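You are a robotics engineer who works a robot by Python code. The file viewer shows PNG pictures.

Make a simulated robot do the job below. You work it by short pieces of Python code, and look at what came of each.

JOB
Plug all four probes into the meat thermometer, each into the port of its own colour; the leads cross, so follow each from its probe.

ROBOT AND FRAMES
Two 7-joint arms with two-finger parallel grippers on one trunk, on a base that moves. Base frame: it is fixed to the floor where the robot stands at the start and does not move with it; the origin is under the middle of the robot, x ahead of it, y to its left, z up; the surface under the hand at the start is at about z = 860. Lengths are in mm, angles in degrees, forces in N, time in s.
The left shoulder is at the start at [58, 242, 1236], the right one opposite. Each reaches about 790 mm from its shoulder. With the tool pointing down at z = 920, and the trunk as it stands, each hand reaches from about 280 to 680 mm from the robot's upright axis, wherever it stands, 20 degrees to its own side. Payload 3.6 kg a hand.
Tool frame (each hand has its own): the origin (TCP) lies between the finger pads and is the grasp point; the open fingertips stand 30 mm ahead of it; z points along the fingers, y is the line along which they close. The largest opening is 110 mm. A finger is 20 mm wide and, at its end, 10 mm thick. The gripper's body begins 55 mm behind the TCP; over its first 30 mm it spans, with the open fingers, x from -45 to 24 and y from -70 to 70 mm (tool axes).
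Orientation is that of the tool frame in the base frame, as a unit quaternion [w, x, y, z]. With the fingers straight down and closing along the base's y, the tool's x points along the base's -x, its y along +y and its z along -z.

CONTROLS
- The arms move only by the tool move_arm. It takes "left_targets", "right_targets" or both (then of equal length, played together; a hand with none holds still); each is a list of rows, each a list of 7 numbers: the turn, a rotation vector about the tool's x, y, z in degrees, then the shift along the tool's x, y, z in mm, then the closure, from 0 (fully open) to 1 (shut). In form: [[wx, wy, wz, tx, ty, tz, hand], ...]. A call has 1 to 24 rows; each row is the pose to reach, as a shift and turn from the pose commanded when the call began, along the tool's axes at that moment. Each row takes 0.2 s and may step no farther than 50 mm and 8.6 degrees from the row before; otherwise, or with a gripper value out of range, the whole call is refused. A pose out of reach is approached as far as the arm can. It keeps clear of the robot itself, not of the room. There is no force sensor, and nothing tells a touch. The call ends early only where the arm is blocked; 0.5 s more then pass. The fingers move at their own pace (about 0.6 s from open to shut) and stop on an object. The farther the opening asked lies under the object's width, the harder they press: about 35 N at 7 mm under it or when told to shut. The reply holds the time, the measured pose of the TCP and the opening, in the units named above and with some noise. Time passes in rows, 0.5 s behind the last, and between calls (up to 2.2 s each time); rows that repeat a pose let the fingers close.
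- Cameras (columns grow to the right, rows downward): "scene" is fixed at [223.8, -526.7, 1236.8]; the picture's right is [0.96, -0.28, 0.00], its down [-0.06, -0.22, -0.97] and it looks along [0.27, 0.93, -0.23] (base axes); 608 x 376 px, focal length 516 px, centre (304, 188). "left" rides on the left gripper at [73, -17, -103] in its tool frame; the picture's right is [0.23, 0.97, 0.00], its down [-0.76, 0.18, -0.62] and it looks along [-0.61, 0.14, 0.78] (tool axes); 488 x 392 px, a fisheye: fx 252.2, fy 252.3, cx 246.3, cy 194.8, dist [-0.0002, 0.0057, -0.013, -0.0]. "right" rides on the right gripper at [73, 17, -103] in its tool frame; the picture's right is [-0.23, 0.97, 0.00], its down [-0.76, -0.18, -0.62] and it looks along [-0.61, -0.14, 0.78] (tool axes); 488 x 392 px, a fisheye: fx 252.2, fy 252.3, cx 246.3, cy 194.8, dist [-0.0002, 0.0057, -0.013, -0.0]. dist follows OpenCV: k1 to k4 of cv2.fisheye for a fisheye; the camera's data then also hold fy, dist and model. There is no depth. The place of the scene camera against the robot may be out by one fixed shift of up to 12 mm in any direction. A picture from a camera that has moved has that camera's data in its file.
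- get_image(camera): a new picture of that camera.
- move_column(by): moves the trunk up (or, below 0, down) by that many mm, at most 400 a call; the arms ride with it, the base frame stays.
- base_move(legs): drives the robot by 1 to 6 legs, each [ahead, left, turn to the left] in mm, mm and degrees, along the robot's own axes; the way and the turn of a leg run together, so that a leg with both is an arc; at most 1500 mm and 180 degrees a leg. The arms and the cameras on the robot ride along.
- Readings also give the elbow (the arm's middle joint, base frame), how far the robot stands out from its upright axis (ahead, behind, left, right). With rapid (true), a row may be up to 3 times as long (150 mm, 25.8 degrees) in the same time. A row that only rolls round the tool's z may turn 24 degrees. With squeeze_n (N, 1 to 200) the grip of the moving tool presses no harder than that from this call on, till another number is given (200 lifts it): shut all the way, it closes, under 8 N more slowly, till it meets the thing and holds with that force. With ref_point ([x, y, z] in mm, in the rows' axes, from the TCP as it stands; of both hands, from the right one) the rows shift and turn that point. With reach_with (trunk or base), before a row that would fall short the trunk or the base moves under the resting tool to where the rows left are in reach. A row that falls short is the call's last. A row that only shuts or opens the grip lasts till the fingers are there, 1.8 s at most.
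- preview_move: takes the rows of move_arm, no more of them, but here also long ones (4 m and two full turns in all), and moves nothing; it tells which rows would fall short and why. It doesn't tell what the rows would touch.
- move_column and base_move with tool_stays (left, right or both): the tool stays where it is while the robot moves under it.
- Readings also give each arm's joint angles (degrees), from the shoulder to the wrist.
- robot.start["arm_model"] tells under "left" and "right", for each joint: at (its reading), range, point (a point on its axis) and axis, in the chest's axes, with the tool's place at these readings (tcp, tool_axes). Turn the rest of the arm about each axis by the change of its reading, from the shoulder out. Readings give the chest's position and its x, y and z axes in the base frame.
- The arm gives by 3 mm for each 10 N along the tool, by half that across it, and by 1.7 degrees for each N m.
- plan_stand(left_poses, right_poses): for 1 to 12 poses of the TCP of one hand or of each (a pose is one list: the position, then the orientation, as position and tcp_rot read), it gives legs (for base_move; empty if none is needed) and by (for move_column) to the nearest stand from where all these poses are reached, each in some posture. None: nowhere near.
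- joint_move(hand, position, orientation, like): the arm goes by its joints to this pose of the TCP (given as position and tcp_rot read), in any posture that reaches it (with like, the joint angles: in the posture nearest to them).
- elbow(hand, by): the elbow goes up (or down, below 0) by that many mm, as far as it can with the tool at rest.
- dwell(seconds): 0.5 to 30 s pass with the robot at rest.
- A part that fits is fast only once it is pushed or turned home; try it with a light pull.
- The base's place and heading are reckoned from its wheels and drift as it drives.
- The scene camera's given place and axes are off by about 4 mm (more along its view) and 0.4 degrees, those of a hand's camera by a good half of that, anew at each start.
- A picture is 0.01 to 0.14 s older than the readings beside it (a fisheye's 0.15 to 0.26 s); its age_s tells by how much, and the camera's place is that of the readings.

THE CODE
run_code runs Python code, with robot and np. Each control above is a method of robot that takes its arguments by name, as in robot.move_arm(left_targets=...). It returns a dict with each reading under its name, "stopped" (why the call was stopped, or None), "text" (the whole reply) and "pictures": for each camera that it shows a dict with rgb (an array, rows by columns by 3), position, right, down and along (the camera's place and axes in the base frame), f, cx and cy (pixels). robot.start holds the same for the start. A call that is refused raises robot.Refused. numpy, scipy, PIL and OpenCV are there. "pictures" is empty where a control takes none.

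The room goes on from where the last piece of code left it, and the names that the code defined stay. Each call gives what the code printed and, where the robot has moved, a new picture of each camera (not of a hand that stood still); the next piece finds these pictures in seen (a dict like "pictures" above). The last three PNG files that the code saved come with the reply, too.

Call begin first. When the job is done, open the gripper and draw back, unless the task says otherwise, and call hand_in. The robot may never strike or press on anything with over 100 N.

Request:
begin()

```text
The code runs in /workdir/runs/start0.
time: 0.0
left_position: [296.0, 372.5, 1222.2]
left_tcp_rot: [0.001, 0.0, 1.0, 0.001]
left_gripper_width: 110.2
left_joint angles: [22.6, 131.1, -1.8, 126.3, 161.5, -96.7, 55.3]
left_elbow: [25.4, 475.6, 1440.4]
right_position: [281.9, 48.5, 1192.8]
right_tcp_rot: [0.0, 0.001, 1.0, 0.0]
right_gripper_width: 110.0
right_joint angles: [116.9, 3.3, -79.1, 109.5, -104.5, 115.0, -109.1]
right_elbow: [348.0, -230.9, 1353.7]
trunk travel left (down, up): [-351.0, 412.0]
robot x, y, heading: [-3.2, -2.1, 0.0]
stands out: [421.0, 271.0, 555.0, 302.0]
chest position: [37.7, -0.1, 1237.8]
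chest axes: [[0.9944, 0.0, -0.1057], [0.0, 1.0, -0.0002], [0.1057, 0.0002, 0.9944]]
at 0 s; pictures: scene, right, left
```

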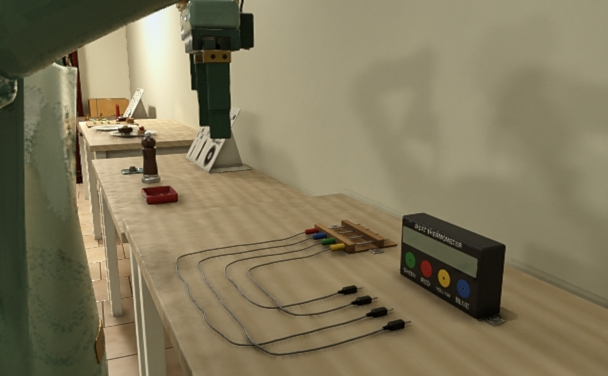

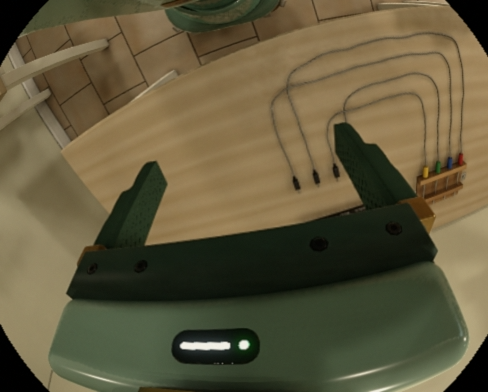

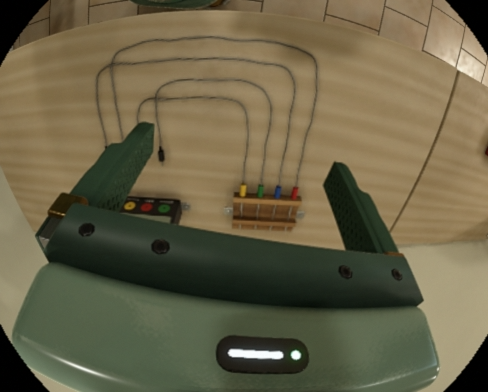

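```python
import json
from PIL import Image
s=robot.start
print(s.keys())
for k,v in s.items():
    if k not in('pictures','text'): print(k,v)
for n,p in s['pictures'].items():
    print(n,{k:(v if k!='rgb' else v.shape) for k,v in p.items()})
def save(rgb,name,box=None,sc=3):
    im=Image.fromarray(np.asarray(rgb).astype(np.uint8))
    if box: im=im.crop(box)
    im=im.resize((int(im.width*sc),int(im.height*sc)),Image.LANCZOS); im.save(name)
save(s['pictures']['scene']['rgb'],'a.png',(160,190,540,376),4)
save(s['pictures']['left']['rgb'],'b.png',(70,20,350,250),4)
save(s['pictures']['right']['rgb'],'c.png',(250,20,488,230),4)
```

```text
dict_keys(['stopped', 'text', 'time', 'left_position', 'left_tcp_rot', 'left_gripper_width', 'left_joint angles', 'left_elbow', 'right_position', 'right_tcp_rot', 'right_gripper_width', 'right_joint angles', 'right_elbow', 'trunk travel left (down, up)', 'robot x, y, heading', 'stands out', 'chest position', 'chest axes', 'pictures', 'arm_model'])
stopped None
time 0.0
left_position [296.0, 372.5, 1222.2]
left_tcp_rot [0.001, 0.0, 1.0, 0.001]
left_gripper_width 110.2
left_joint angles [22.6, 131.1, -1.8, 126.3, 161.5, -96.7, 55.3]
left_elbow [25.4, 475.6, 1440.4]
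right_position [281.9, 48.5, 1192.8]
right_tcp_rot [0.0, 0.001, 1.0, 0.0]
right_gripper_width 110.0
right_joint angles [116.9, 3.3, -79.1, 109.5, -104.5, 115.0, -109.1]
right_elbow [348.0, -230.9, 1353.7]
trunk travel left (down, up) [-351.0, 412.0]
robot x, y, heading [-3.2, -2.1, 0.0]
stands out [421.0, 271.0, 555.0, 302.0]
chest position [37.7, -0.1, 1237.8]
chest axes [[0.9944, 0.0, -0.1057], [0.0, 1.0, -0.0002], [0.1057, 0.0002, 0.9944]]
arm_model {'left': {'at': [22.62, 131.09, -1.77, 126.34, 161.55, -96.72, 55.27], 'range': [[-66.0, 170.0], [-23.0, 147.0], [-147.0, 147.0], [2.0, 144.0], [-164.0, 164.0], [-164.0, 164.0], [-172.0, 172.0]], 'point': [[19.5, 173.4, 0.3], [19.5, 241.5, 0.3], [-4.2, 312.0, 57.1], [-32.3, 477.2, 200.2], [60.9, 455.5, 214.5], [237.2, 371.3, 201.4], [243.0, 371.3, 146.7]], 'axis': [[0.0, -1.0, -0.0002], [0.923, -0.0001, 0.3849], [0.253, -0.7535, -0.6068], [0.2615, 0.6571, -0.707], [-0.9002, 0.4302, 0.067], [-0.7605, -0.4942, 0.4213], [-0.1067, -0.0004, 0.9943]], 'slides': [False, False, False, False, False, False, False], 'tcp': [257.4, 371.4, 12.5], 'tool_axes': [[-0.9943, -0.001, -0.1067], [-0.0011, 1.0, 0.0003], [0.1067, 0.0004, -0.9943]]}, 'right': {'at': [116.92, 3.32, -79.12, 109.48, -104.53, 115.05, -109.14], 'range': [[-66.0, 170.0], [-23.0, 147.0], [-147.0, 147.0], [2.0, 144.0], [-164.0, 164.0], [-164.0, 164.0], [-172.0, 172.0]], 'point': [[19.5, -173.9, 0.2], [19.5, -242.0, 0.2], [102.8, -247.4, 42.5], [296.2, -231.5, 147.0], [289.9, -136.6, 164.3], [225.4, 48.2, 170.6], [231.3, 48.2, 115.9]], 'axis': [[0.0, -1.0, -0.0002], [0.4531, 0.0002, -0.8915], [0.89, -0.058, 0.4523], [-0.4547, -0.1886, 0.8705], [-0.3296, 0.9436, 0.0323], [-0.7596, 0.2848, -0.5847], [0.1069, 0.0, -0.9943]], 'slides': [False, False, False, False, False, False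, False], 'tcp': [245.7, 48.2, -18.3], 'tool_axes': [[-0.9943, 0.001, -0.1069], [0.001, 1.0, 0.0001], [0.1069, 0.0, -0.9943]]}}
scene {'position': array([ 223.8, -526.7, 1236.8]), 'right': array([ 0.9598, -0.2805,  0.    ]), 'down': array([-0.0637, -0.2178, -0.9739]), 'along': array([ 0.2732,  0.9348, -0.2269]), 'f': 516.5, 'cx': 304.0, 'cy': 188.0, 'age_s': 0.032, 'rgb': (376, 608, 3)}
right {'position': array([ 208.4,   64.5, 1296.3]), 'right': array([2.286e-01, 9.735e-01, 2.000e-04]), 'down': array([ 0.7606, -0.1787,  0.6241]), 'along': array([ 0.6076, -0.1425, -0.7813]), 'f': 252.2, 'cx': 246.3, 'cy': 194.8, 'fy': 252.3, 'dist': array([-0.0002,  0.0057, -0.013 , -0.    ]), 'model': 'fisheye', 'age_s': 0.207, 'rgb': (392, 488, 3)}
left {'position': array([ 222.2,  354.9, 1325.4]), 'right': array([-2.279e-01,  9.737e-01,  1.000e-04]), 'down': array([0.7619, 0.1783, 0.6228]), 'along': array([ 0.6063,  0.142 , -0.7824]), 'f': 252.2, 'cx': 246.3, 'cy': 194.8, 'fy': 252.3, 'dist': array([-0.0002,  0.0057, -0.013 , -0.    ]), 'model': 'fisheye', 'age_s': 0.256, 'rgb': (392, 488, 3)}
at 0 s; pictures: a.png, b.png, c.png
```

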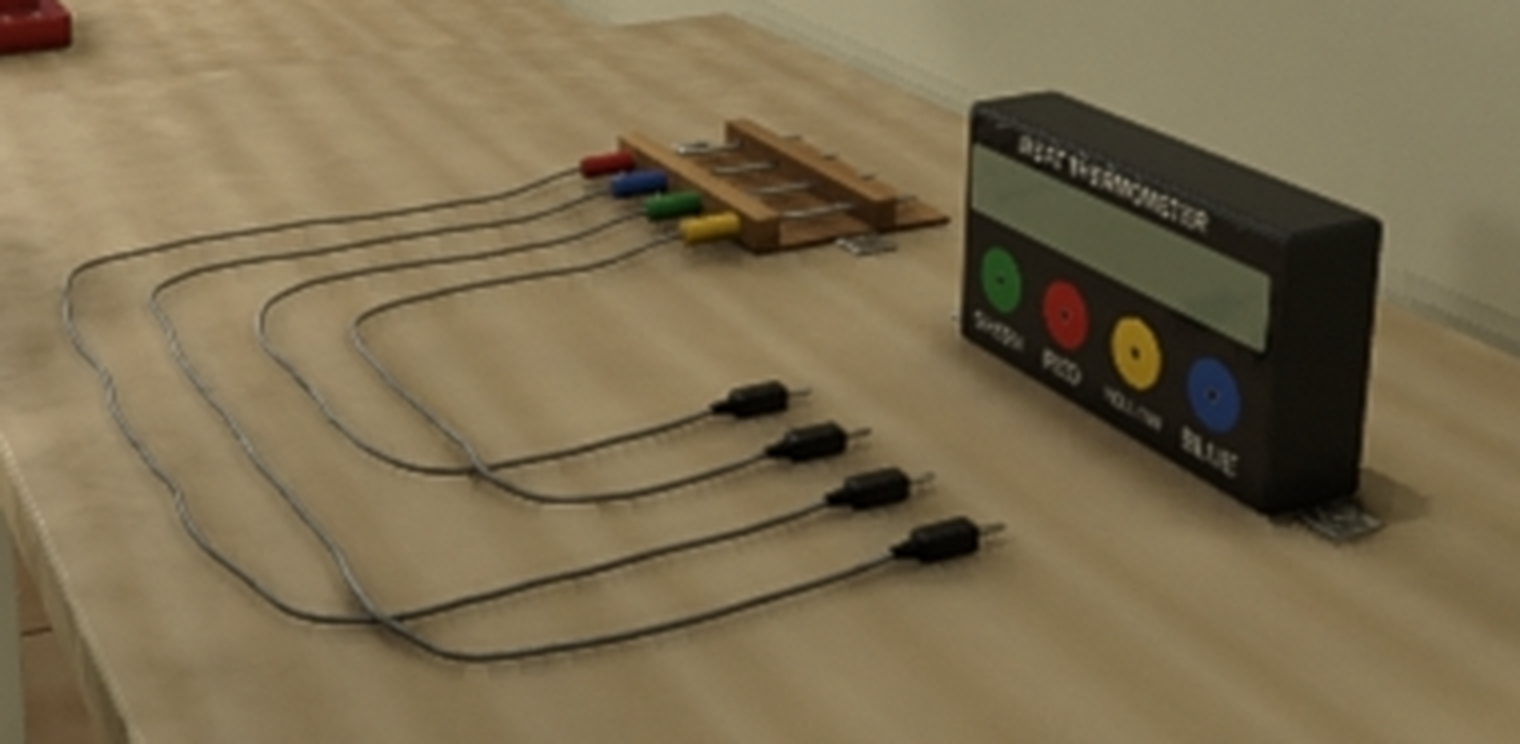

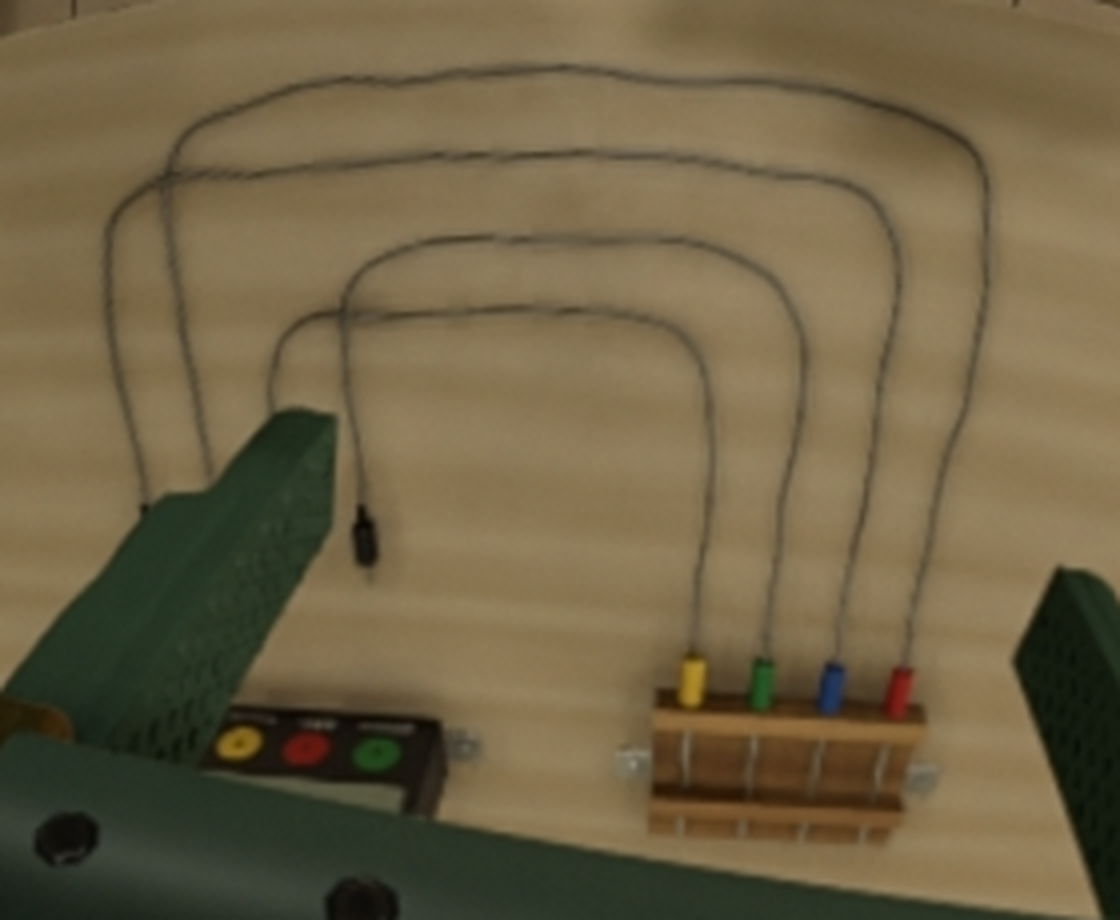

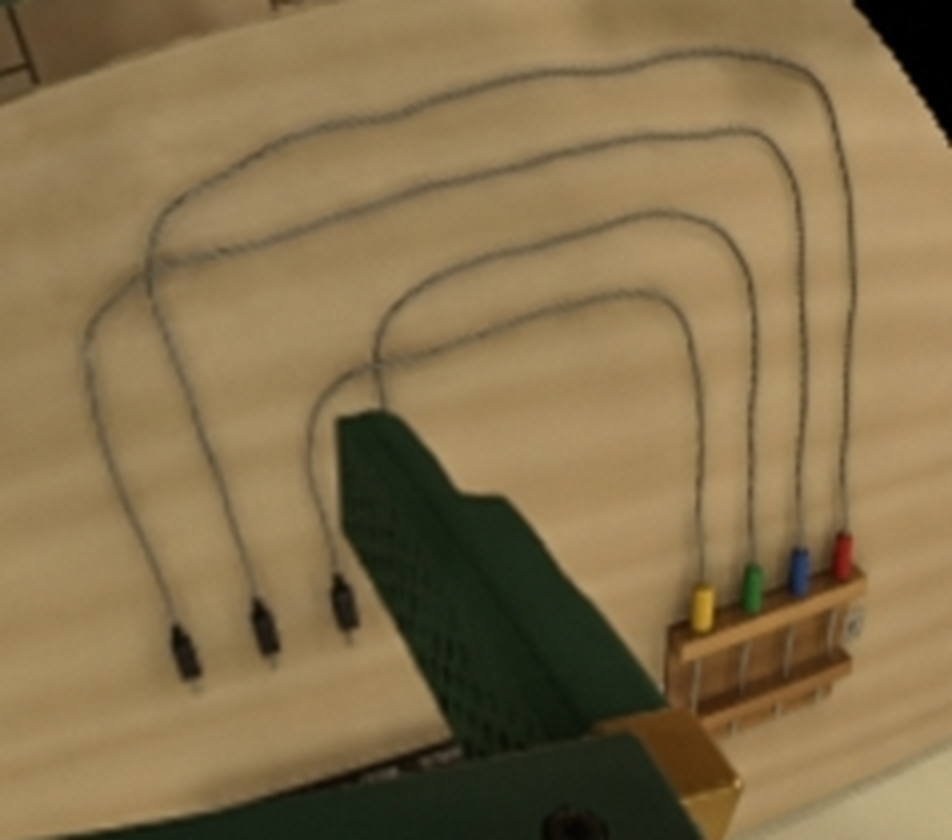

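```python
import cv2
from scipy.spatial.transform import Rotation as Rot
np.set_printoptions(precision=2,suppress=True,linewidth=150)
def ray(p,u,v):
    if p.get('model')=='fisheye':
        x=(u-p['cx'])/p['f']; y=(v-p['cy'])/p['fy']; td=np.hypot(x,y); k=p['dist']; t=td
        for _ in range(20): t=td/(1+k[0]*t**2+k[1]*t**4+k[2]*t**6+k[3]*t**8)
        d=np.array([np.sin(t)*x/max(td,1e-9),np.sin(t)*y/max(td,1e-9),np.cos(t)])
    else:
        d=np.array([(u-p['cx'])/p['f'],(v-p['cy'])/p['f'],1.])
    w=d[0]*np.array(p['right'])+d[1]*np.array(p['down'])+d[2]*np.array(p['along'])
    return np.array(p['position'],float),w/np.linalg.norm(w)
def proj(p,X):
    d=np.array(X,float)-p['position']; c=np.array([d@p['right'],d@p['down'],d@p['along']])
    if p.get('model')=='fisheye':
        r=np.hypot(c[0],c[1]); t=np.arctan2(r,c[2]); k=p['dist']; td=t*(1+k[0]*t**2+k[1]*t**4+k[2]*t**6+k[3]*t**8)
        return np.array([p['cx']+p['f']*td*c[0]/r,p['cy']+p['fy']*td*c[1]/r])
    return np.array([p['cx']+p['f']*c[0]/c[2],p['cy']+p['f']*c[1]/c[2]])
def tri(obs):
    A=np.zeros((3,3));b=np.zeros(3);rs=[]
    for p,u,v in obs:
        o,d=ray(p,u,v);M=np.eye(3)-np.outer(d,d);A+=M;b+=M@o;rs.append((o,M))
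    X=np.linalg.solve(A,b)
    return X,np.array([np.linalg.norm(M@(X-o)) for o,M in rs])
def onz(p,u,v,z):
    o,d=ray(p,u,v);return o+d*(z-o[2])/d[2]
def onx(p,u,v,x):
    o,d=ray(p,u,v);return o+d*(x-o[0])/d[0]
S=s['pictures']['scene'];L=s['pictures']['left'];Rr=s['pictures']['right']
fs=lambda u,v:(S,160+u/4-.5,190+v/4-.5)
fl=lambda u,v:(L,70+u/4-.5,20+v/4-.5)
fr=lambda u,v:(Rr,250+u/4-.5,20+v/4-.5)
print('plug4',tri([fs(760,398),fl(365,545)]))
print('plug3',tri([fs(818,440),fr(345,608)]))
print('plug2',tri([fs(880,487),fr(265,632)]))
print('plug1',tri([fs(948,538),fr(186,660)]))
print('G',tri([fs(1000,279),fl(377,753)]))
print('R',tri([fs(1065,315),fl(307,748)]))
print('Y',tri([fs(1135,353),fl(238,743)]))
print('yprobe',tri([fs(710,228),fl(692,682),fr(703,608)]))
print('rprobe',tri([fs(608,163),fl(900,692),fr(843,556)]))
```

```text
plug4 (array([520.95, 232.85, 868.28]), array([6.02, 6.02]))
plug3 (array([528.08, 184.71, 870.31]), array([5.15, 5.15]))
plug2 (array([534.73, 139.97, 870.03]), array([5.41, 5.41]))
plug1 (array([542.31,  95.77, 870.44]), array([4.62, 4.62]))
G (array([641.78, 251.57, 900.71]), array([6.5, 6.5]))
R (array([649.34, 207.14, 900.01]), array([6.42, 6.42]))
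Y (array([655.76, 161.59, 900.63]), array([6.17, 6.17]))
yprobe (array([568.1 , 424.42, 872.67]), array([6.56, 5.53, 2.34]))
rprobe (array([548.88, 543.53, 872.47]), array([7.34, 6.46, 2.4 ]))
at 0 s; pictures: none, as the robot has not moved
```

```python
def q2R(q): return Rot.from_quat([q[1],q[2],q[3],q[0]]).as_matrix()
def R2q(R):
    q=Rot.from_matrix(R).as_quat(); return [q[3],q[0],q[1],q[2]]
def Rdown(yaw=0,tilt=0,roll=0):
    # tilt>0: fingers lean forward (away from the robot)
    return Rot.from_euler('z',yaw,degrees=True).as_matrix()@Rot.from_euler('x',roll,degrees=True).as_matrix()@Rot.from_euler('y',-tilt,degrees=True).as_matrix()@np.diag([-1.,1,-1])
last=s
cmd={h:[np.array(s[h+'_position']),q2R(s[h+'_tcp_rot']),0.] for h in('left','right')}
def meas(h,r=None):
    r=r or last; return np.array(r[h+'_position']),q2R(r[h+'_tcp_rot'])
def mkrows(h,P,R=None,g=None,step=30,astep=6,n=None,hold=0):
    p0,R0,g0=cmd[h]; P=np.array(P,float); R=R0 if R is None else R; g=g0 if g is None else g
    t=R0.T@(P-p0); w=Rot.from_matrix(R0.T@R).as_rotvec(degrees=True)
    if n is None: n=int(max(1,np.ceil(np.linalg.norm(t)/step),np.ceil(np.linalg.norm(w)/astep)))
    rows=[[*(w*i/n),*(t*i/n),g] for i in range(1,n+1)]
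    rows+= [rows[-1]]*hold
    return [[float(x) for x in r] for r in rows],(P,R,g)
def go(h,P=None,R=None,g=None,step=30,astep=6,hold=0,quiet=False,**kw):
    global last
    if P is None: P=cmd[h][0]
    rows,tg=mkrows(h,P,R,g,step,astep,hold=hold)
    if len(rows)>24:
        p0,R0,_=cmd[h]; w=Rot.from_matrix(R0.T@tg[1]).as_rotvec()
        go(h,(p0+tg[0])/2,R0@Rot.from_rotvec(w/2).as_matrix(),g,step,astep,0,True,**kw)
        if last['stopped']: return last
        return go(h,P,tg[1],g,step,astep,hold,quiet,**kw)
    r=robot.move_arm(**{h+'_targets':rows},**kw); last=r
    cmd[h]=list(tg)
    p,Rm=meas(h)
    e=Rot.from_matrix(Rm@tg[1].T).as_rotvec(degrees=True)
    if r['stopped']:
        print('STOPPED',r['stopped']); cmd[h]=[p,Rm,tg[2]]
    if not quiet or r['stopped']: print(h,'at',p,'err',p-tg[0],'rot err',e,'w',r[h+'_gripper_width'],'t',r['time'])
    return r
for P,t in [((520,235,885),0),((540,95,885),0),((625,250,925),0),((645,115,925),0),((625,250,925),15)]:
    rows,_=mkrows('left',P,Rdown(9,t),n=1)
    print(P,t,robot.preview_move(left_targets=rows)['text'])
print(robot.plan_stand(left_poses=[[*P,*R2q(Rdown(9))] for P in [(520,235,885),(540,95,885),(635,250,925),(655,115,925)]])['text'])
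```

```text
(520, 235, 885) 0 left hand would fall short: row 1 (row 1: joint 1, 2 at its end (1 is at the shoulder); short by 50.0 mm and 1.0 degrees; another posture of the arm reaches the last pose; with reach_with the robot looks for a place from which the rows are in reach)
(540, 95, 885) 0 left hand would fall short: row 1 (row 1: joint 1, 2 at its end (1 is at the shoulder); short by 148.0 mm and 2.0 degrees; another posture of the arm reaches the last pose; with reach_with the robot looks for a place from which the rows are in reach)
(625, 250, 925) 0 left hand would fall short: row 1 (row 1: joint 1, 2 at its end (1 is at the shoulder); short by 95.0 mm and 2.0 degrees; another posture of the arm reaches the last pose; with reach_with the robot looks for a place from which the rows are in reach)
(645, 115, 925) 0 left hand would fall short: row 1 (row 1: joint 1, 2 at its end (1 is at the shoulder); short by 180.0 mm and 3.0 degrees; the last pose is in reach with the trunk moved by -150.0 mm; with reach_with the robot looks for a place from which the rows are in reach)
(625, 250, 925) 15 left hand would fall short: row 1 (row 1: joint 1, 2 at its end (1 is at the shoulder); short by 68.0 mm and 3.0 degrees; another posture of the arm reaches the last pose; with reach_with the robot looks for a place from which the rows are in reach)
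legs: [[150.0, 0.0, 0.0]]
by: 0.0
at 0 s; pictures: scene
```

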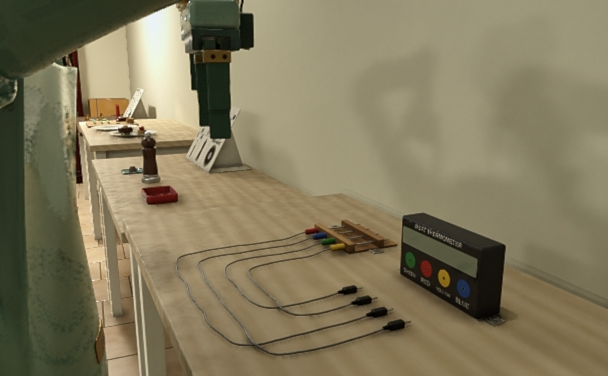

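```python
for u,v in [(62,150),(120,108),(200,68),(300,32),(380,12)]: print('R edge',onz(Rr,u,v,862))
for u,v in [(20,37),(100,22),(200,11),(300,15),(400,39),(470,75)]: print('L edge',onz(L,u,v,862))
print('base',onz(Rr,225,31,250),onz(Rr,225,31,100),onz(Rr,225,31,350))
AM=s['arm_model']
def fk(h,q,full=False):
    m=AM[h]; T=np.eye(4); pts=[]
    for i in range(7):
        a=np.array(m['axis'][i]);a/=np.linalg.norm(a);p=np.array(m['point'][i])
        pts.append(T[:3,:3]@p+T[:3,3])
        Ri=Rot.from_rotvec(a*np.radians(q[i]-m['at'][i])).as_matrix()
        Ti=np.eye(4);Ti[:3,:3]=Ri;Ti[:3,3]=p-Ri@p;T=T@Ti
    P=T[:3,:3]@np.array(m['tcp'])+T[:3,3];Rm=T[:3,:3]@np.array(m['tool_axes']).T
    return (P,Rm,pts) if full else (P,Rm)
from scipy.optimize import least_squares
def ik(h,P,Rt,cp,ca,q0):
    C=np.array(ca).T; Pc=C.T@(np.array(P)-cp);Rc=C.T@Rt
    rg=np.array(AM[h]['range']);mid=rg.mean(1);hw=(rg[:,1]-rg[:,0])/2
    def f(q):
        p,Rm=fk(h,q)
        return np.r_[p-Pc,Rot.from_matrix(Rm@Rc.T).as_rotvec(degrees=True)*5,0.7*((q-mid)/hw)**3]
    r=least_squares(f,np.clip(q0,rg[:,0]+1,rg[:,1]-1),bounds=(rg[:,0],rg[:,1]))
    p,Rm,pts=fk(h,r.x,True)
    return r.x,np.linalg.norm(r.fun[:6]),C@pts[3]+cp
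rng=np.random.default_rng(0)
def iks(h,P,Rt,cp,ca,n=10):
    rg=np.array(AM[h]['range']);out=[]
    for i in range(n):
        q,e,el=ik(h,P,Rt,cp,ca,rng.uniform(rg[:,0],rg[:,1]))
        if e<2 and not any(np.abs(q-o[0]).max()<10 for o in out): out.append((q,e,el))
    return out
cp=np.array(s['chest position']);ca=s['chest axes']
for off in [(0,0,-150),(80,100,-100)]:
  for P in [(530,160,885),(640,160,925)]:
    print(off,P)
    for o in iks('left',P,Rdown(9),cp+off,ca): print('   ',o[0].round(),o[2].round())
```

```text
R edge [ 317.73 -402.52  862.  ]
R edge [ 283.31 -201.9   862.  ]
R edge [261.38 -28.22 862.  ]
R edge [236.62 147.6  862.  ]
R edge [209.38 299.02 862.  ]
L edge [ 254.03 -163.08  862.  ]
L edge [241.86  78.75 862.  ]
L edge [211.08 271.62 862.  ]
L edge [178.37 438.88 862.  ]
L edge [142.14 639.14 862.  ]
L edge [113.19 867.17 862.  ]
base [213.33 -21.16 250.  ] [214.04 -33.44 100.  ] [212.86 -12.98 350.  ]
(0, 0, -150) (530, 160, 885)
    [ 66.  20. -44.  86. 161. 164. 160.] [328. 328. 954.]
    [ 107.   29. -108.   86. -108.   93. -145.] [ 339.  371. 1129.]
(0, 0, -150) (640, 160, 925)
    [107. -23. 119.  36.  32. 102. 149.] [ 351.  143. 1130.]
    [  93.    8.  -70.   36. -151.  123.  172.] [ 370.  258. 1079.]
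    [  93.    8.  -69.   36.  114. -123.   77.] [ 370.  258. 1078.]
    [ 82. -11.  10.  36. 110. 144. 136.] [ 362.  185. 1039.]
(80, 100, -100) (530, 160, 885)
(80, 100, -100) (640, 160, 925)
    [  90.   12.  -84.   66.  120. -112.  100.] [ 447.  376. 1108.]
at 0 s; pictures: none, as the robot has not moved
```

```python
go('right',(340,-150,1193))
for o in iks('left',(440,230,1120),Rdown(9),np.array(last['chest position']),last['chest axes'],16): print('   ',o[0].round(),o[2].round())
print(last['text'])
```

```text
right at [ 340.2 -150.2 1195.5] err [ 0.2 -0.2  2.5] rot err [0.   0.   0.11] w 110.0 t 2.0
    [ 119.   50. -105.  111. -109.  106. -146.] [ 266.  461. 1315.]
    [ 113.   50.  -97.  111.  138. -112.  105.] [ 270.  464. 1295.]
time: 2.0
left_position: [296.4, 372.9, 1222.3]
left_tcp_rot: [0.001, 0.0, 1.0, 0.001]
left_gripper_width: 110.2
left_joint angles: [22.5, 131.1, -1.7, 126.3, 161.6, -96.7, 55.2]
left_elbow: [25.7, 476.8, 1438.8]
right_position: [340.2, -150.2, 1195.5]
right_tcp_rot: [0.0, 0.0, 1.0, 0.0]
right_gripper_width: 110.0
right_joint angles: [120.1, 42.7, -85.8, 124.6, -103.8, 118.8, -136.1]
right_elbow: [284.7, -432.9, 1343.3]
right joints allow a turn about the tool's z of: [330.0, -30.0]
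trunk travel left (down, up): [-351.0, 412.0]
robot x, y, heading: [-3.2, -2.1, 0.0]
stands out: [399.0, 271.0, 556.0, 494.0]
chest position: [37.8, 0.3, 1237.8]
chest axes: [[0.9944, 0.0, -0.1059], [0.0, 1.0, -0.0005], [0.1059, 0.0005, 0.9944]]
at 2 s; pictures: scene, right
```

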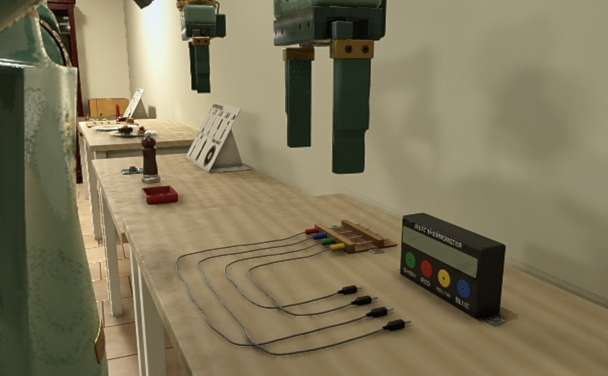

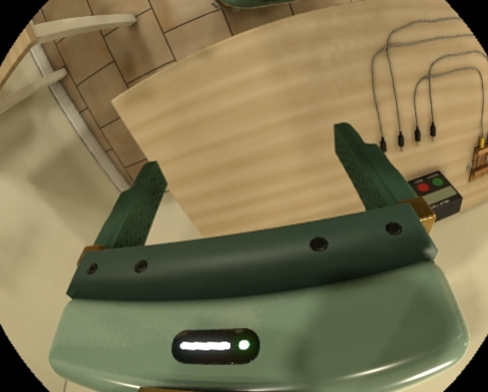

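```python
R1=seen['right']; S1=seen['scene']
def jm(h,P,R,like):
    global last
    r=robot.joint_move(hand=h,position=[float(x) for x in P],orientation=[float(x) for x in R2q(R)],like=[float(x) for x in like]); last=r
    p,Rm=meas(h); cmd[h]=[np.array(P,float),R,cmd[h][2]]
    if r['stopped']: cmd[h][:2]=[p,Rm]
    print(r['text'])
jm('left',(420,260,1160),Rdown(9),[113,50,-97,111,138,-112,105])
```

```text
time: 5.5
left_position: [420.0, 260.3, 1159.5]
left_tcp_rot: [-0.002, -0.077, 0.997, 0.0]
left_gripper_width: 110.2
left_joint angles: [121.4, 55.8, -99.2, 112.8, 147.3, -117.5, 105.0]
left_elbow: [239.3, 483.5, 1315.9]
right_position: [339.8, -150.5, 1195.8]
right_tcp_rot: [0.0, 0.001, 1.0, 0.0]
right_gripper_width: 110.0
right_joint angles: [119.9, 42.5, -84.8, 124.5, -104.3, 119.9, -136.3]
right_elbow: [286.0, -429.6, 1335.6]
trunk travel left (down, up): [-351.0, 412.0]
robot x, y, heading: [-3.2, -2.1, 0.0]
stands out: [476.0, 271.0, 552.0, 495.0]
chest position: [38.8, 0.2, 1235.3]
chest axes: [[0.9942, 0.0, -0.1074], [0.0, 1.0, -0.0001], [0.1074, 0.0001, 0.9942]]
at 6 s; pictures: scene, left
```

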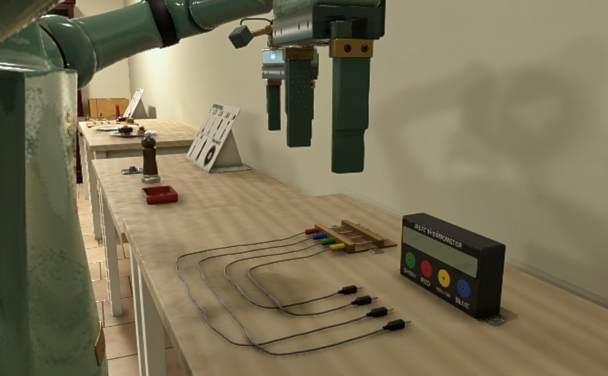

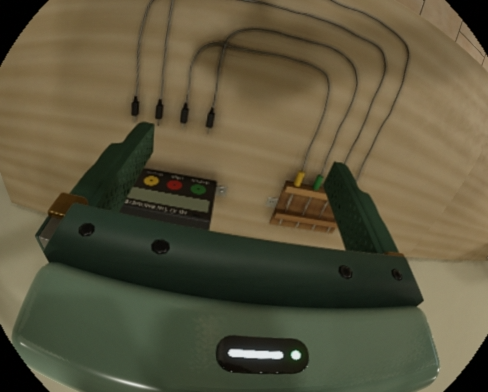

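```python
L1=seen['left']
def sync():
    for h in('left','right'):
        p,Rm=meas(h); cmd[h][0]=p; cmd[h][1]=Rm
last=robot.move_column(by=-100); print(last['text']); sync()
```

```text
time: 7.4
left_position: [419.1, 260.1, 1061.4]
left_tcp_rot: [-0.001, -0.077, 0.997, 0.0]
left_gripper_width: 110.2
left_joint angles: [131.6, 58.9, -103.2, 119.9, 148.0, -114.8, 106.7]
left_elbow: [255.7, 496.9, 1223.8]
right_position: [337.9, -151.2, 1095.1]
right_tcp_rot: [0.002, 0.001, 1.0, -0.001]
right_gripper_width: 110.0
right_joint angles: [125.0, 43.2, -82.0, 130.5, -101.4, 119.1, -130.2]
right_elbow: [312.8, -434.7, 1237.8]
trunk travel left (down, up): [-251.0, 512.0]
robot x, y, heading: [-3.3, -2.1, 0.0]
stands out: [475.0, 271.0, 563.0, 499.0]
chest position: [69.7, 1.3, 1139.1]
chest axes: [[0.981, 0.0, -0.1941], [0.0, 1.0, 0.0], [0.1941, 0.0, 0.981]]
at 7 s; pictures: scene, right, left
```

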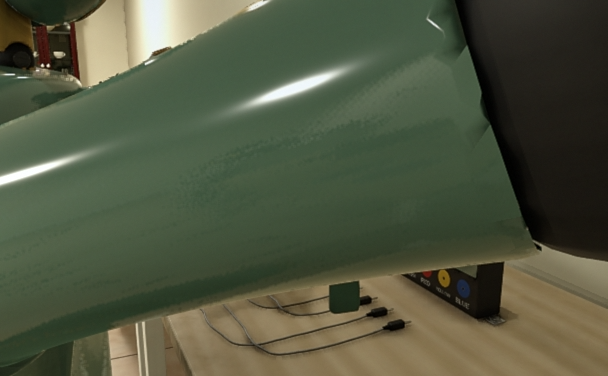

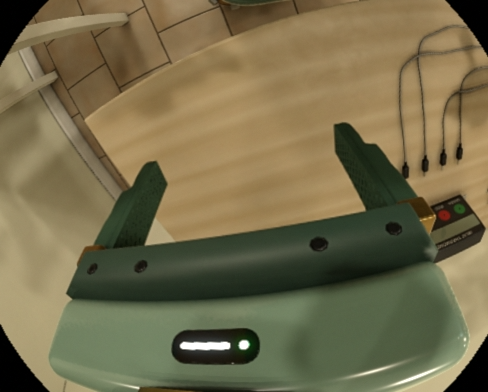

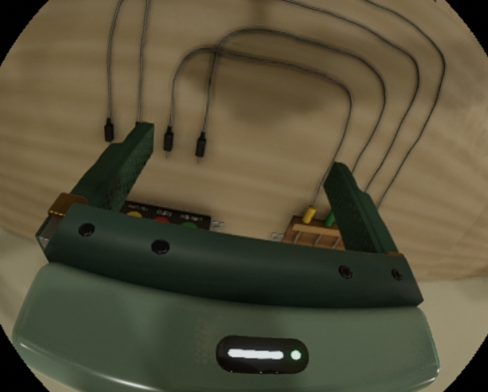

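```python
L2=seen['left']
print(onz(L,112,65,862),onz(L,156,99,862))
go('right',(430,-170,1080))
go('left',(375,170,1000),Rdown(9))
print(last['text'])
p=robot.get_image(camera='left')['pictures']['left']; L3=p
save(p['rgb'],'a.png',(0,0,488,260),3)
```

```text
[329.19 114.28 862.  ] [389.91 214.19 862.  ]
right at [ 432.3 -168.6 1078.6] err [ 2.3  1.4 -1.4] rot err [ 0.    0.11 -0.  ] w 110.0 t 9.3
left at [376.  168.6 997.4] err [ 1.  -1.4 -2.6] rot err [ 0.02 -0.23  0.29] w 110.2 t 10.6
time: 10.6
left_position: [376.0, 168.6, 997.4]
left_tcp_rot: [0.002, -0.081, 0.997, 0.0]
left_gripper_width: 110.2
left_joint angles: [124.2, 46.6, -103.5, 131.8, 134.2, -98.9, 122.0]
left_elbow: [307.2, 449.3, 1220.2]
right_position: [432.2, -168.4, 1078.8]
right_tcp_rot: [0.001, 0.001, 1.0, -0.001]
right_gripper_width: 110.0
right_joint angles: [124.1, 42.8, -91.6, 114.6, -108.7, 117.8, -146.9]
right_elbow: [318.4, -431.2, 1230.1]
left joints allow a turn about the tool's z of: [340.0, -80.0]
trunk travel left (down, up): [-251.0, 512.0]
robot x, y, heading: [-3.2, -2.1, 0.0]
stands out: [488.0, 271.0, 517.0, 494.0]
chest position: [70.2, 0.3, 1137.2]
chest axes: [[0.9808, 0.0, -0.1951], [-0.0001, 1.0, -0.0001], [0.1951, 0.0002, 0.9808]]
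at 11 s; pictures: scene, right, left, a.png
```

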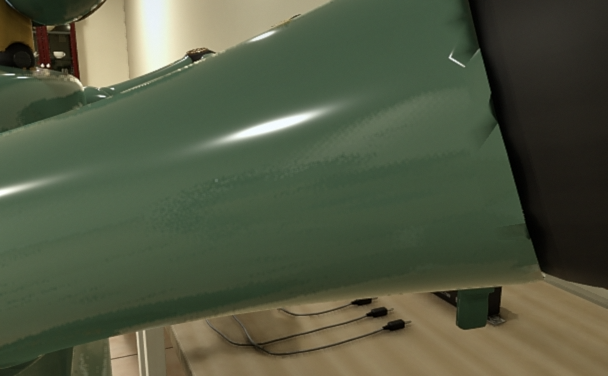

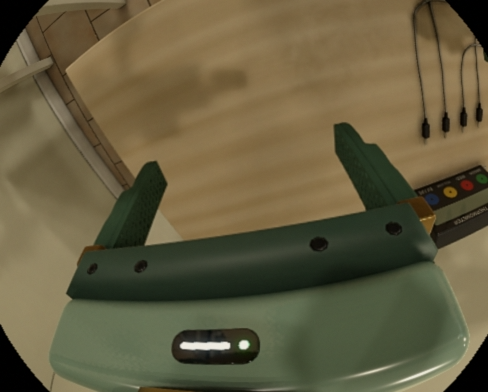

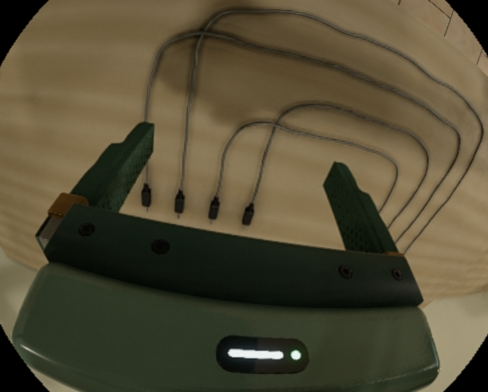

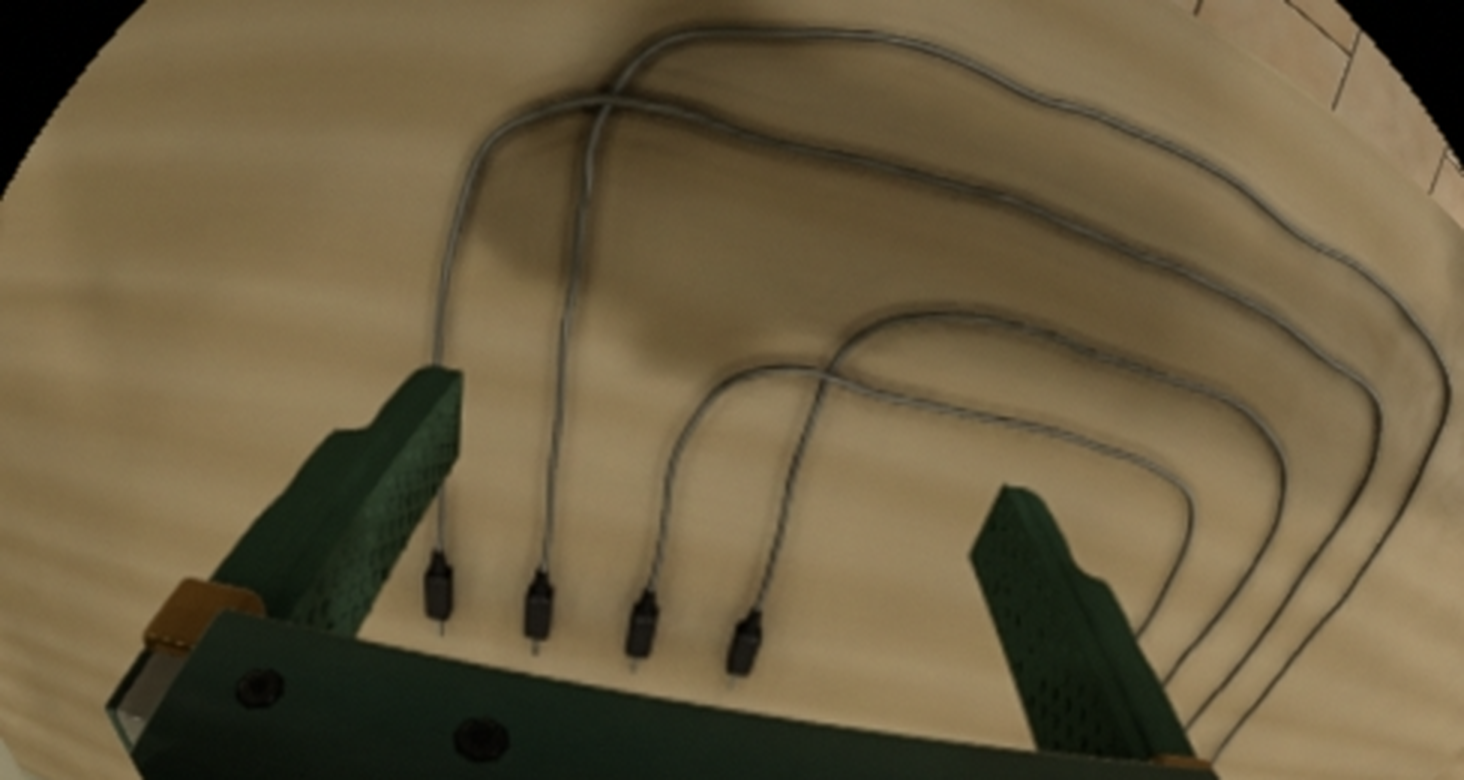

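```python
def snap(c):
    return robot.get_image(camera=c)['pictures'][c]
go('left',(520,165,935),Rdown(9)); robot.dwell(seconds=0.5); L4=snap('left')
go('left',(560,165,945),Rdown(9,30)); robot.dwell(seconds=0.5); L5=snap('left')
print(last['text'])
save(L4['rgb'],'a.png',(100,60,400,260),5)
save(L5['rgb'],'b.png',(100,0,400,260),4)
```

```text
left at [520.8 164.8 932.9] err [ 0.8 -0.2 -2.1] rot err [-0.22 -0.13  0.18] w 110.2 t 12.3
left at [562.5 164.5 943.8] err [ 2.5 -0.5 -1.2] rot err [-0.02 -0.36  0.49] w 110.2 t 14.3
time: 14.3
left_position: [562.5, 164.5, 943.8]
left_tcp_rot: [0.261, -0.08, 0.962, 0.021]
left_gripper_width: 110.2
left_joint angles: [108.9, 37.5, -104.4, 110.7, 88.2, -90.6, 115.5]
left_elbow: [352.7, 410.5, 1162.7]
right_position: [432.2, -168.7, 1078.6]
right_tcp_rot: [0.001, 0.001, 1.0, -0.001]
right_gripper_width: 110.0
right_joint angles: [124.1, 42.8, -91.5, 114.6, -108.6, 117.7, -146.9]
right_elbow: [318.4, -431.2, 1230.1]
left joints allow a turn about the tool's z of: [280.0, -50.0]
trunk travel left (down, up): [-251.0, 512.0]
robot x, y, heading: [-3.2, -2.1, 0.0]
stands out: [596.0, 271.0, 476.0, 494.0]
chest position: [70.3, 0.1, 1137.2]
chest axes: [[0.9808, 0.0, -0.1952], [0.0, 1.0, 0.0001], [0.1952, -0.0001, 0.9808]]
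at 15 s; pictures: scene, left, a.png, b.png
```

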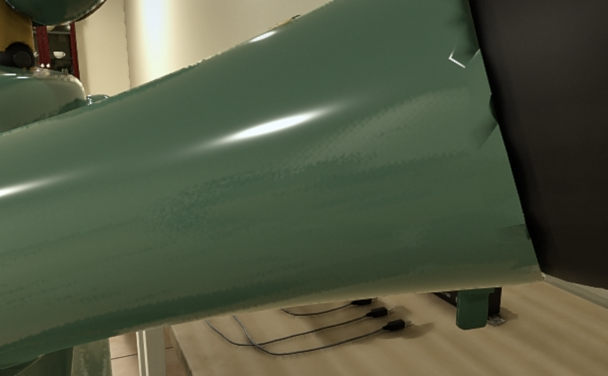

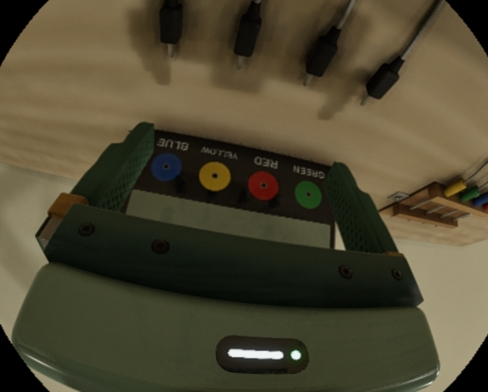

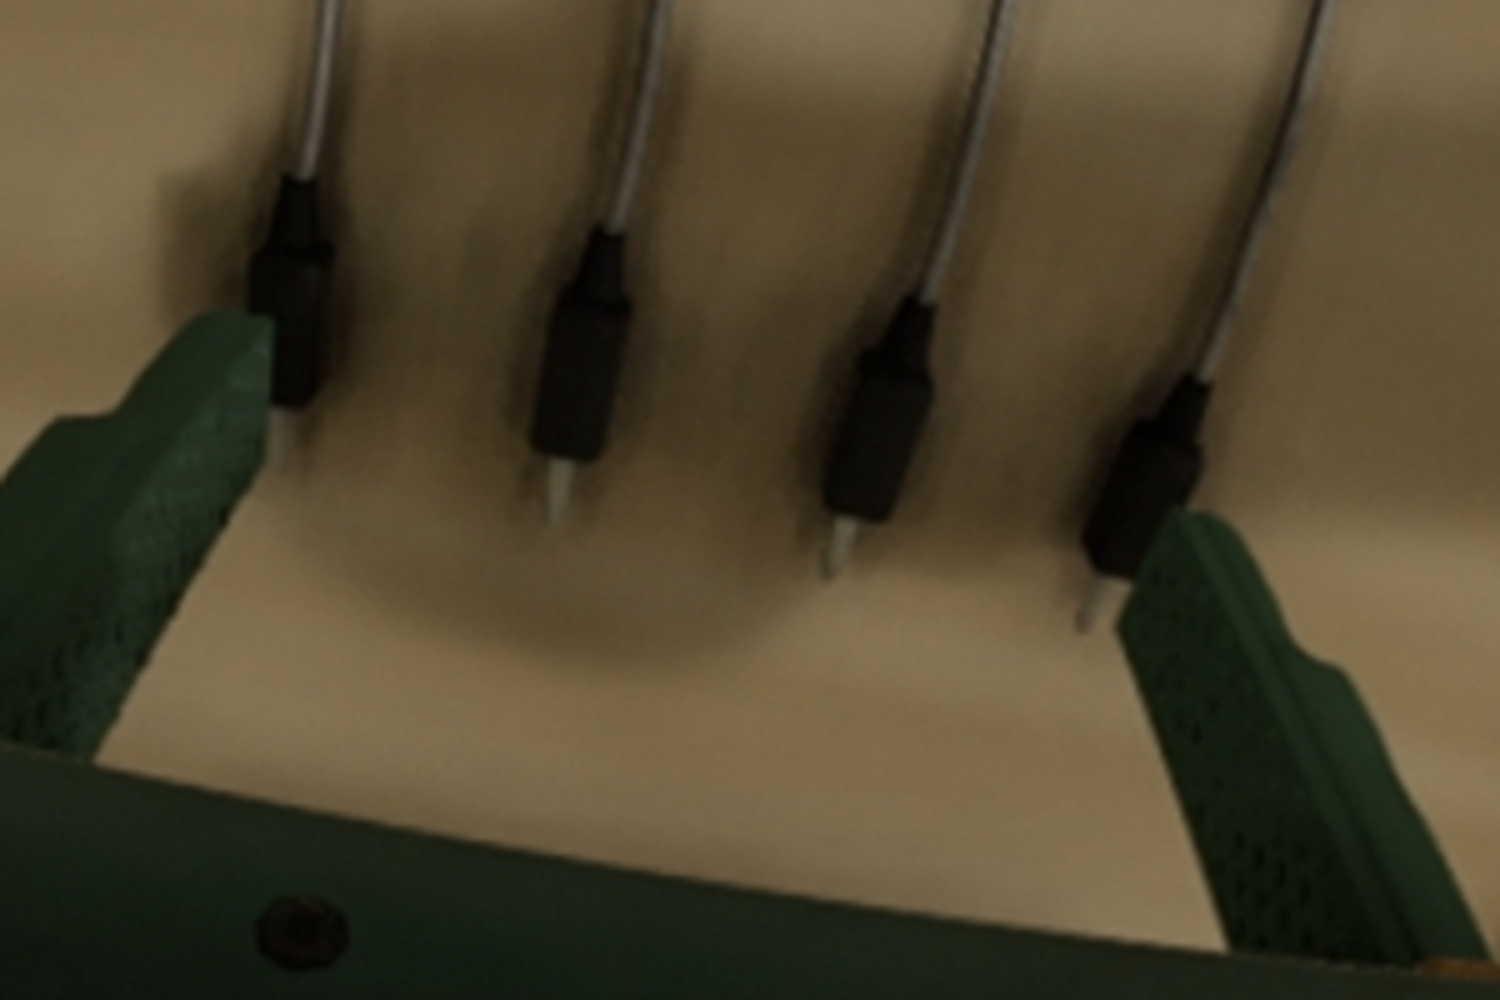

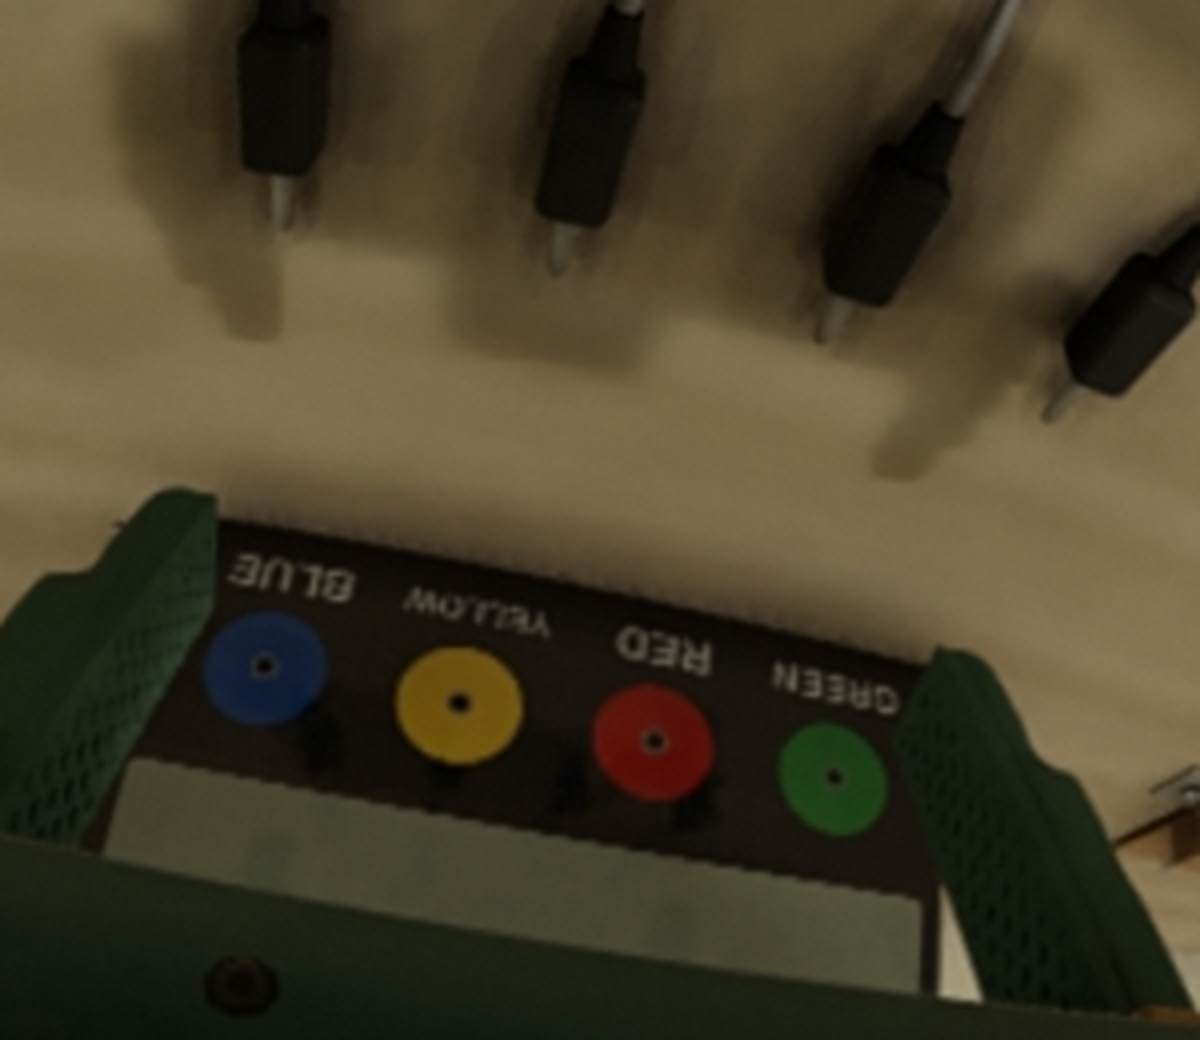

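```python
def snapr(c):
    global last
    r=robot.get_image(camera=c); p=r['pictures'][c]
    if 'left_position' in r: last=r
    p['tcp']=meas(c) if c!='scene' else None
    return p
r=robot.get_image(camera='left'); print(r.keys())
views=[]
for P,yaw,t in [((560,165,945),9,30),((575,120,950),25,30),((565,230,950),-10,30),((585,175,975),9,15),((570,180,925),9,45),((595,190,940),9,22),((560,100,960),9,25),((545,250,960),9,25)]:
    go('left',P,Rdown(yaw,t)); last=robot.dwell(seconds=0.6); views.append(snapr('left'))
    if last['stopped']: break
mos=np.vstack([np.hstack([v['rgb'][:270] for v in views[i:i+4]]) for i in(0,4)])
save(mos,'a.png',None,1)
```

```text
dict_keys(['stopped', 'text', 'taken', 'pictures'])
left at [562.4 164.5 943.5] err [ 2.4 -0.5 -1.5] rot err [ 0.   -0.25  0.38] w 110.2 t 15.0
left at [577.8 120.3 948. ] err [ 2.8  0.3 -2. ] rot err [-0.07  0.06  0.21] w 110.2 t 16.7
left at [565.5 230.1 949.2] err [ 0.5  0.1 -0.8] rot err [ 0.05 -0.03  0.04] w 110.2 t 18.9
left at [586.5 175.4 974.3] err [ 1.5  0.4 -0.7] rot err [ 0.06 -0.1   0.26] w 110.2 t 21.0
left at [571.9 179.6 924.7] err [ 1.9 -0.4 -0.3] rot err [-0.1  -0.21  0.27] w 110.2 t 23.0
left at [597.1 189.2 939.2] err [ 2.1 -0.8 -0.8] rot err [ 0.15 -0.09 -0.09] w 110.2 t 24.9
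left at [562.4  98.7 960.4] err [ 2.4 -1.3  0.4] rot err [ 0.06 -0.03  0.3 ] w 110.2 t 26.8
left at [546.6 249.7 959.8] err [ 1.6 -0.3 -0.2] rot err [-0.03 -0.04  0.16] w 110.2 t 29.4
at 30 s; pictures: scene, left, a.png
```

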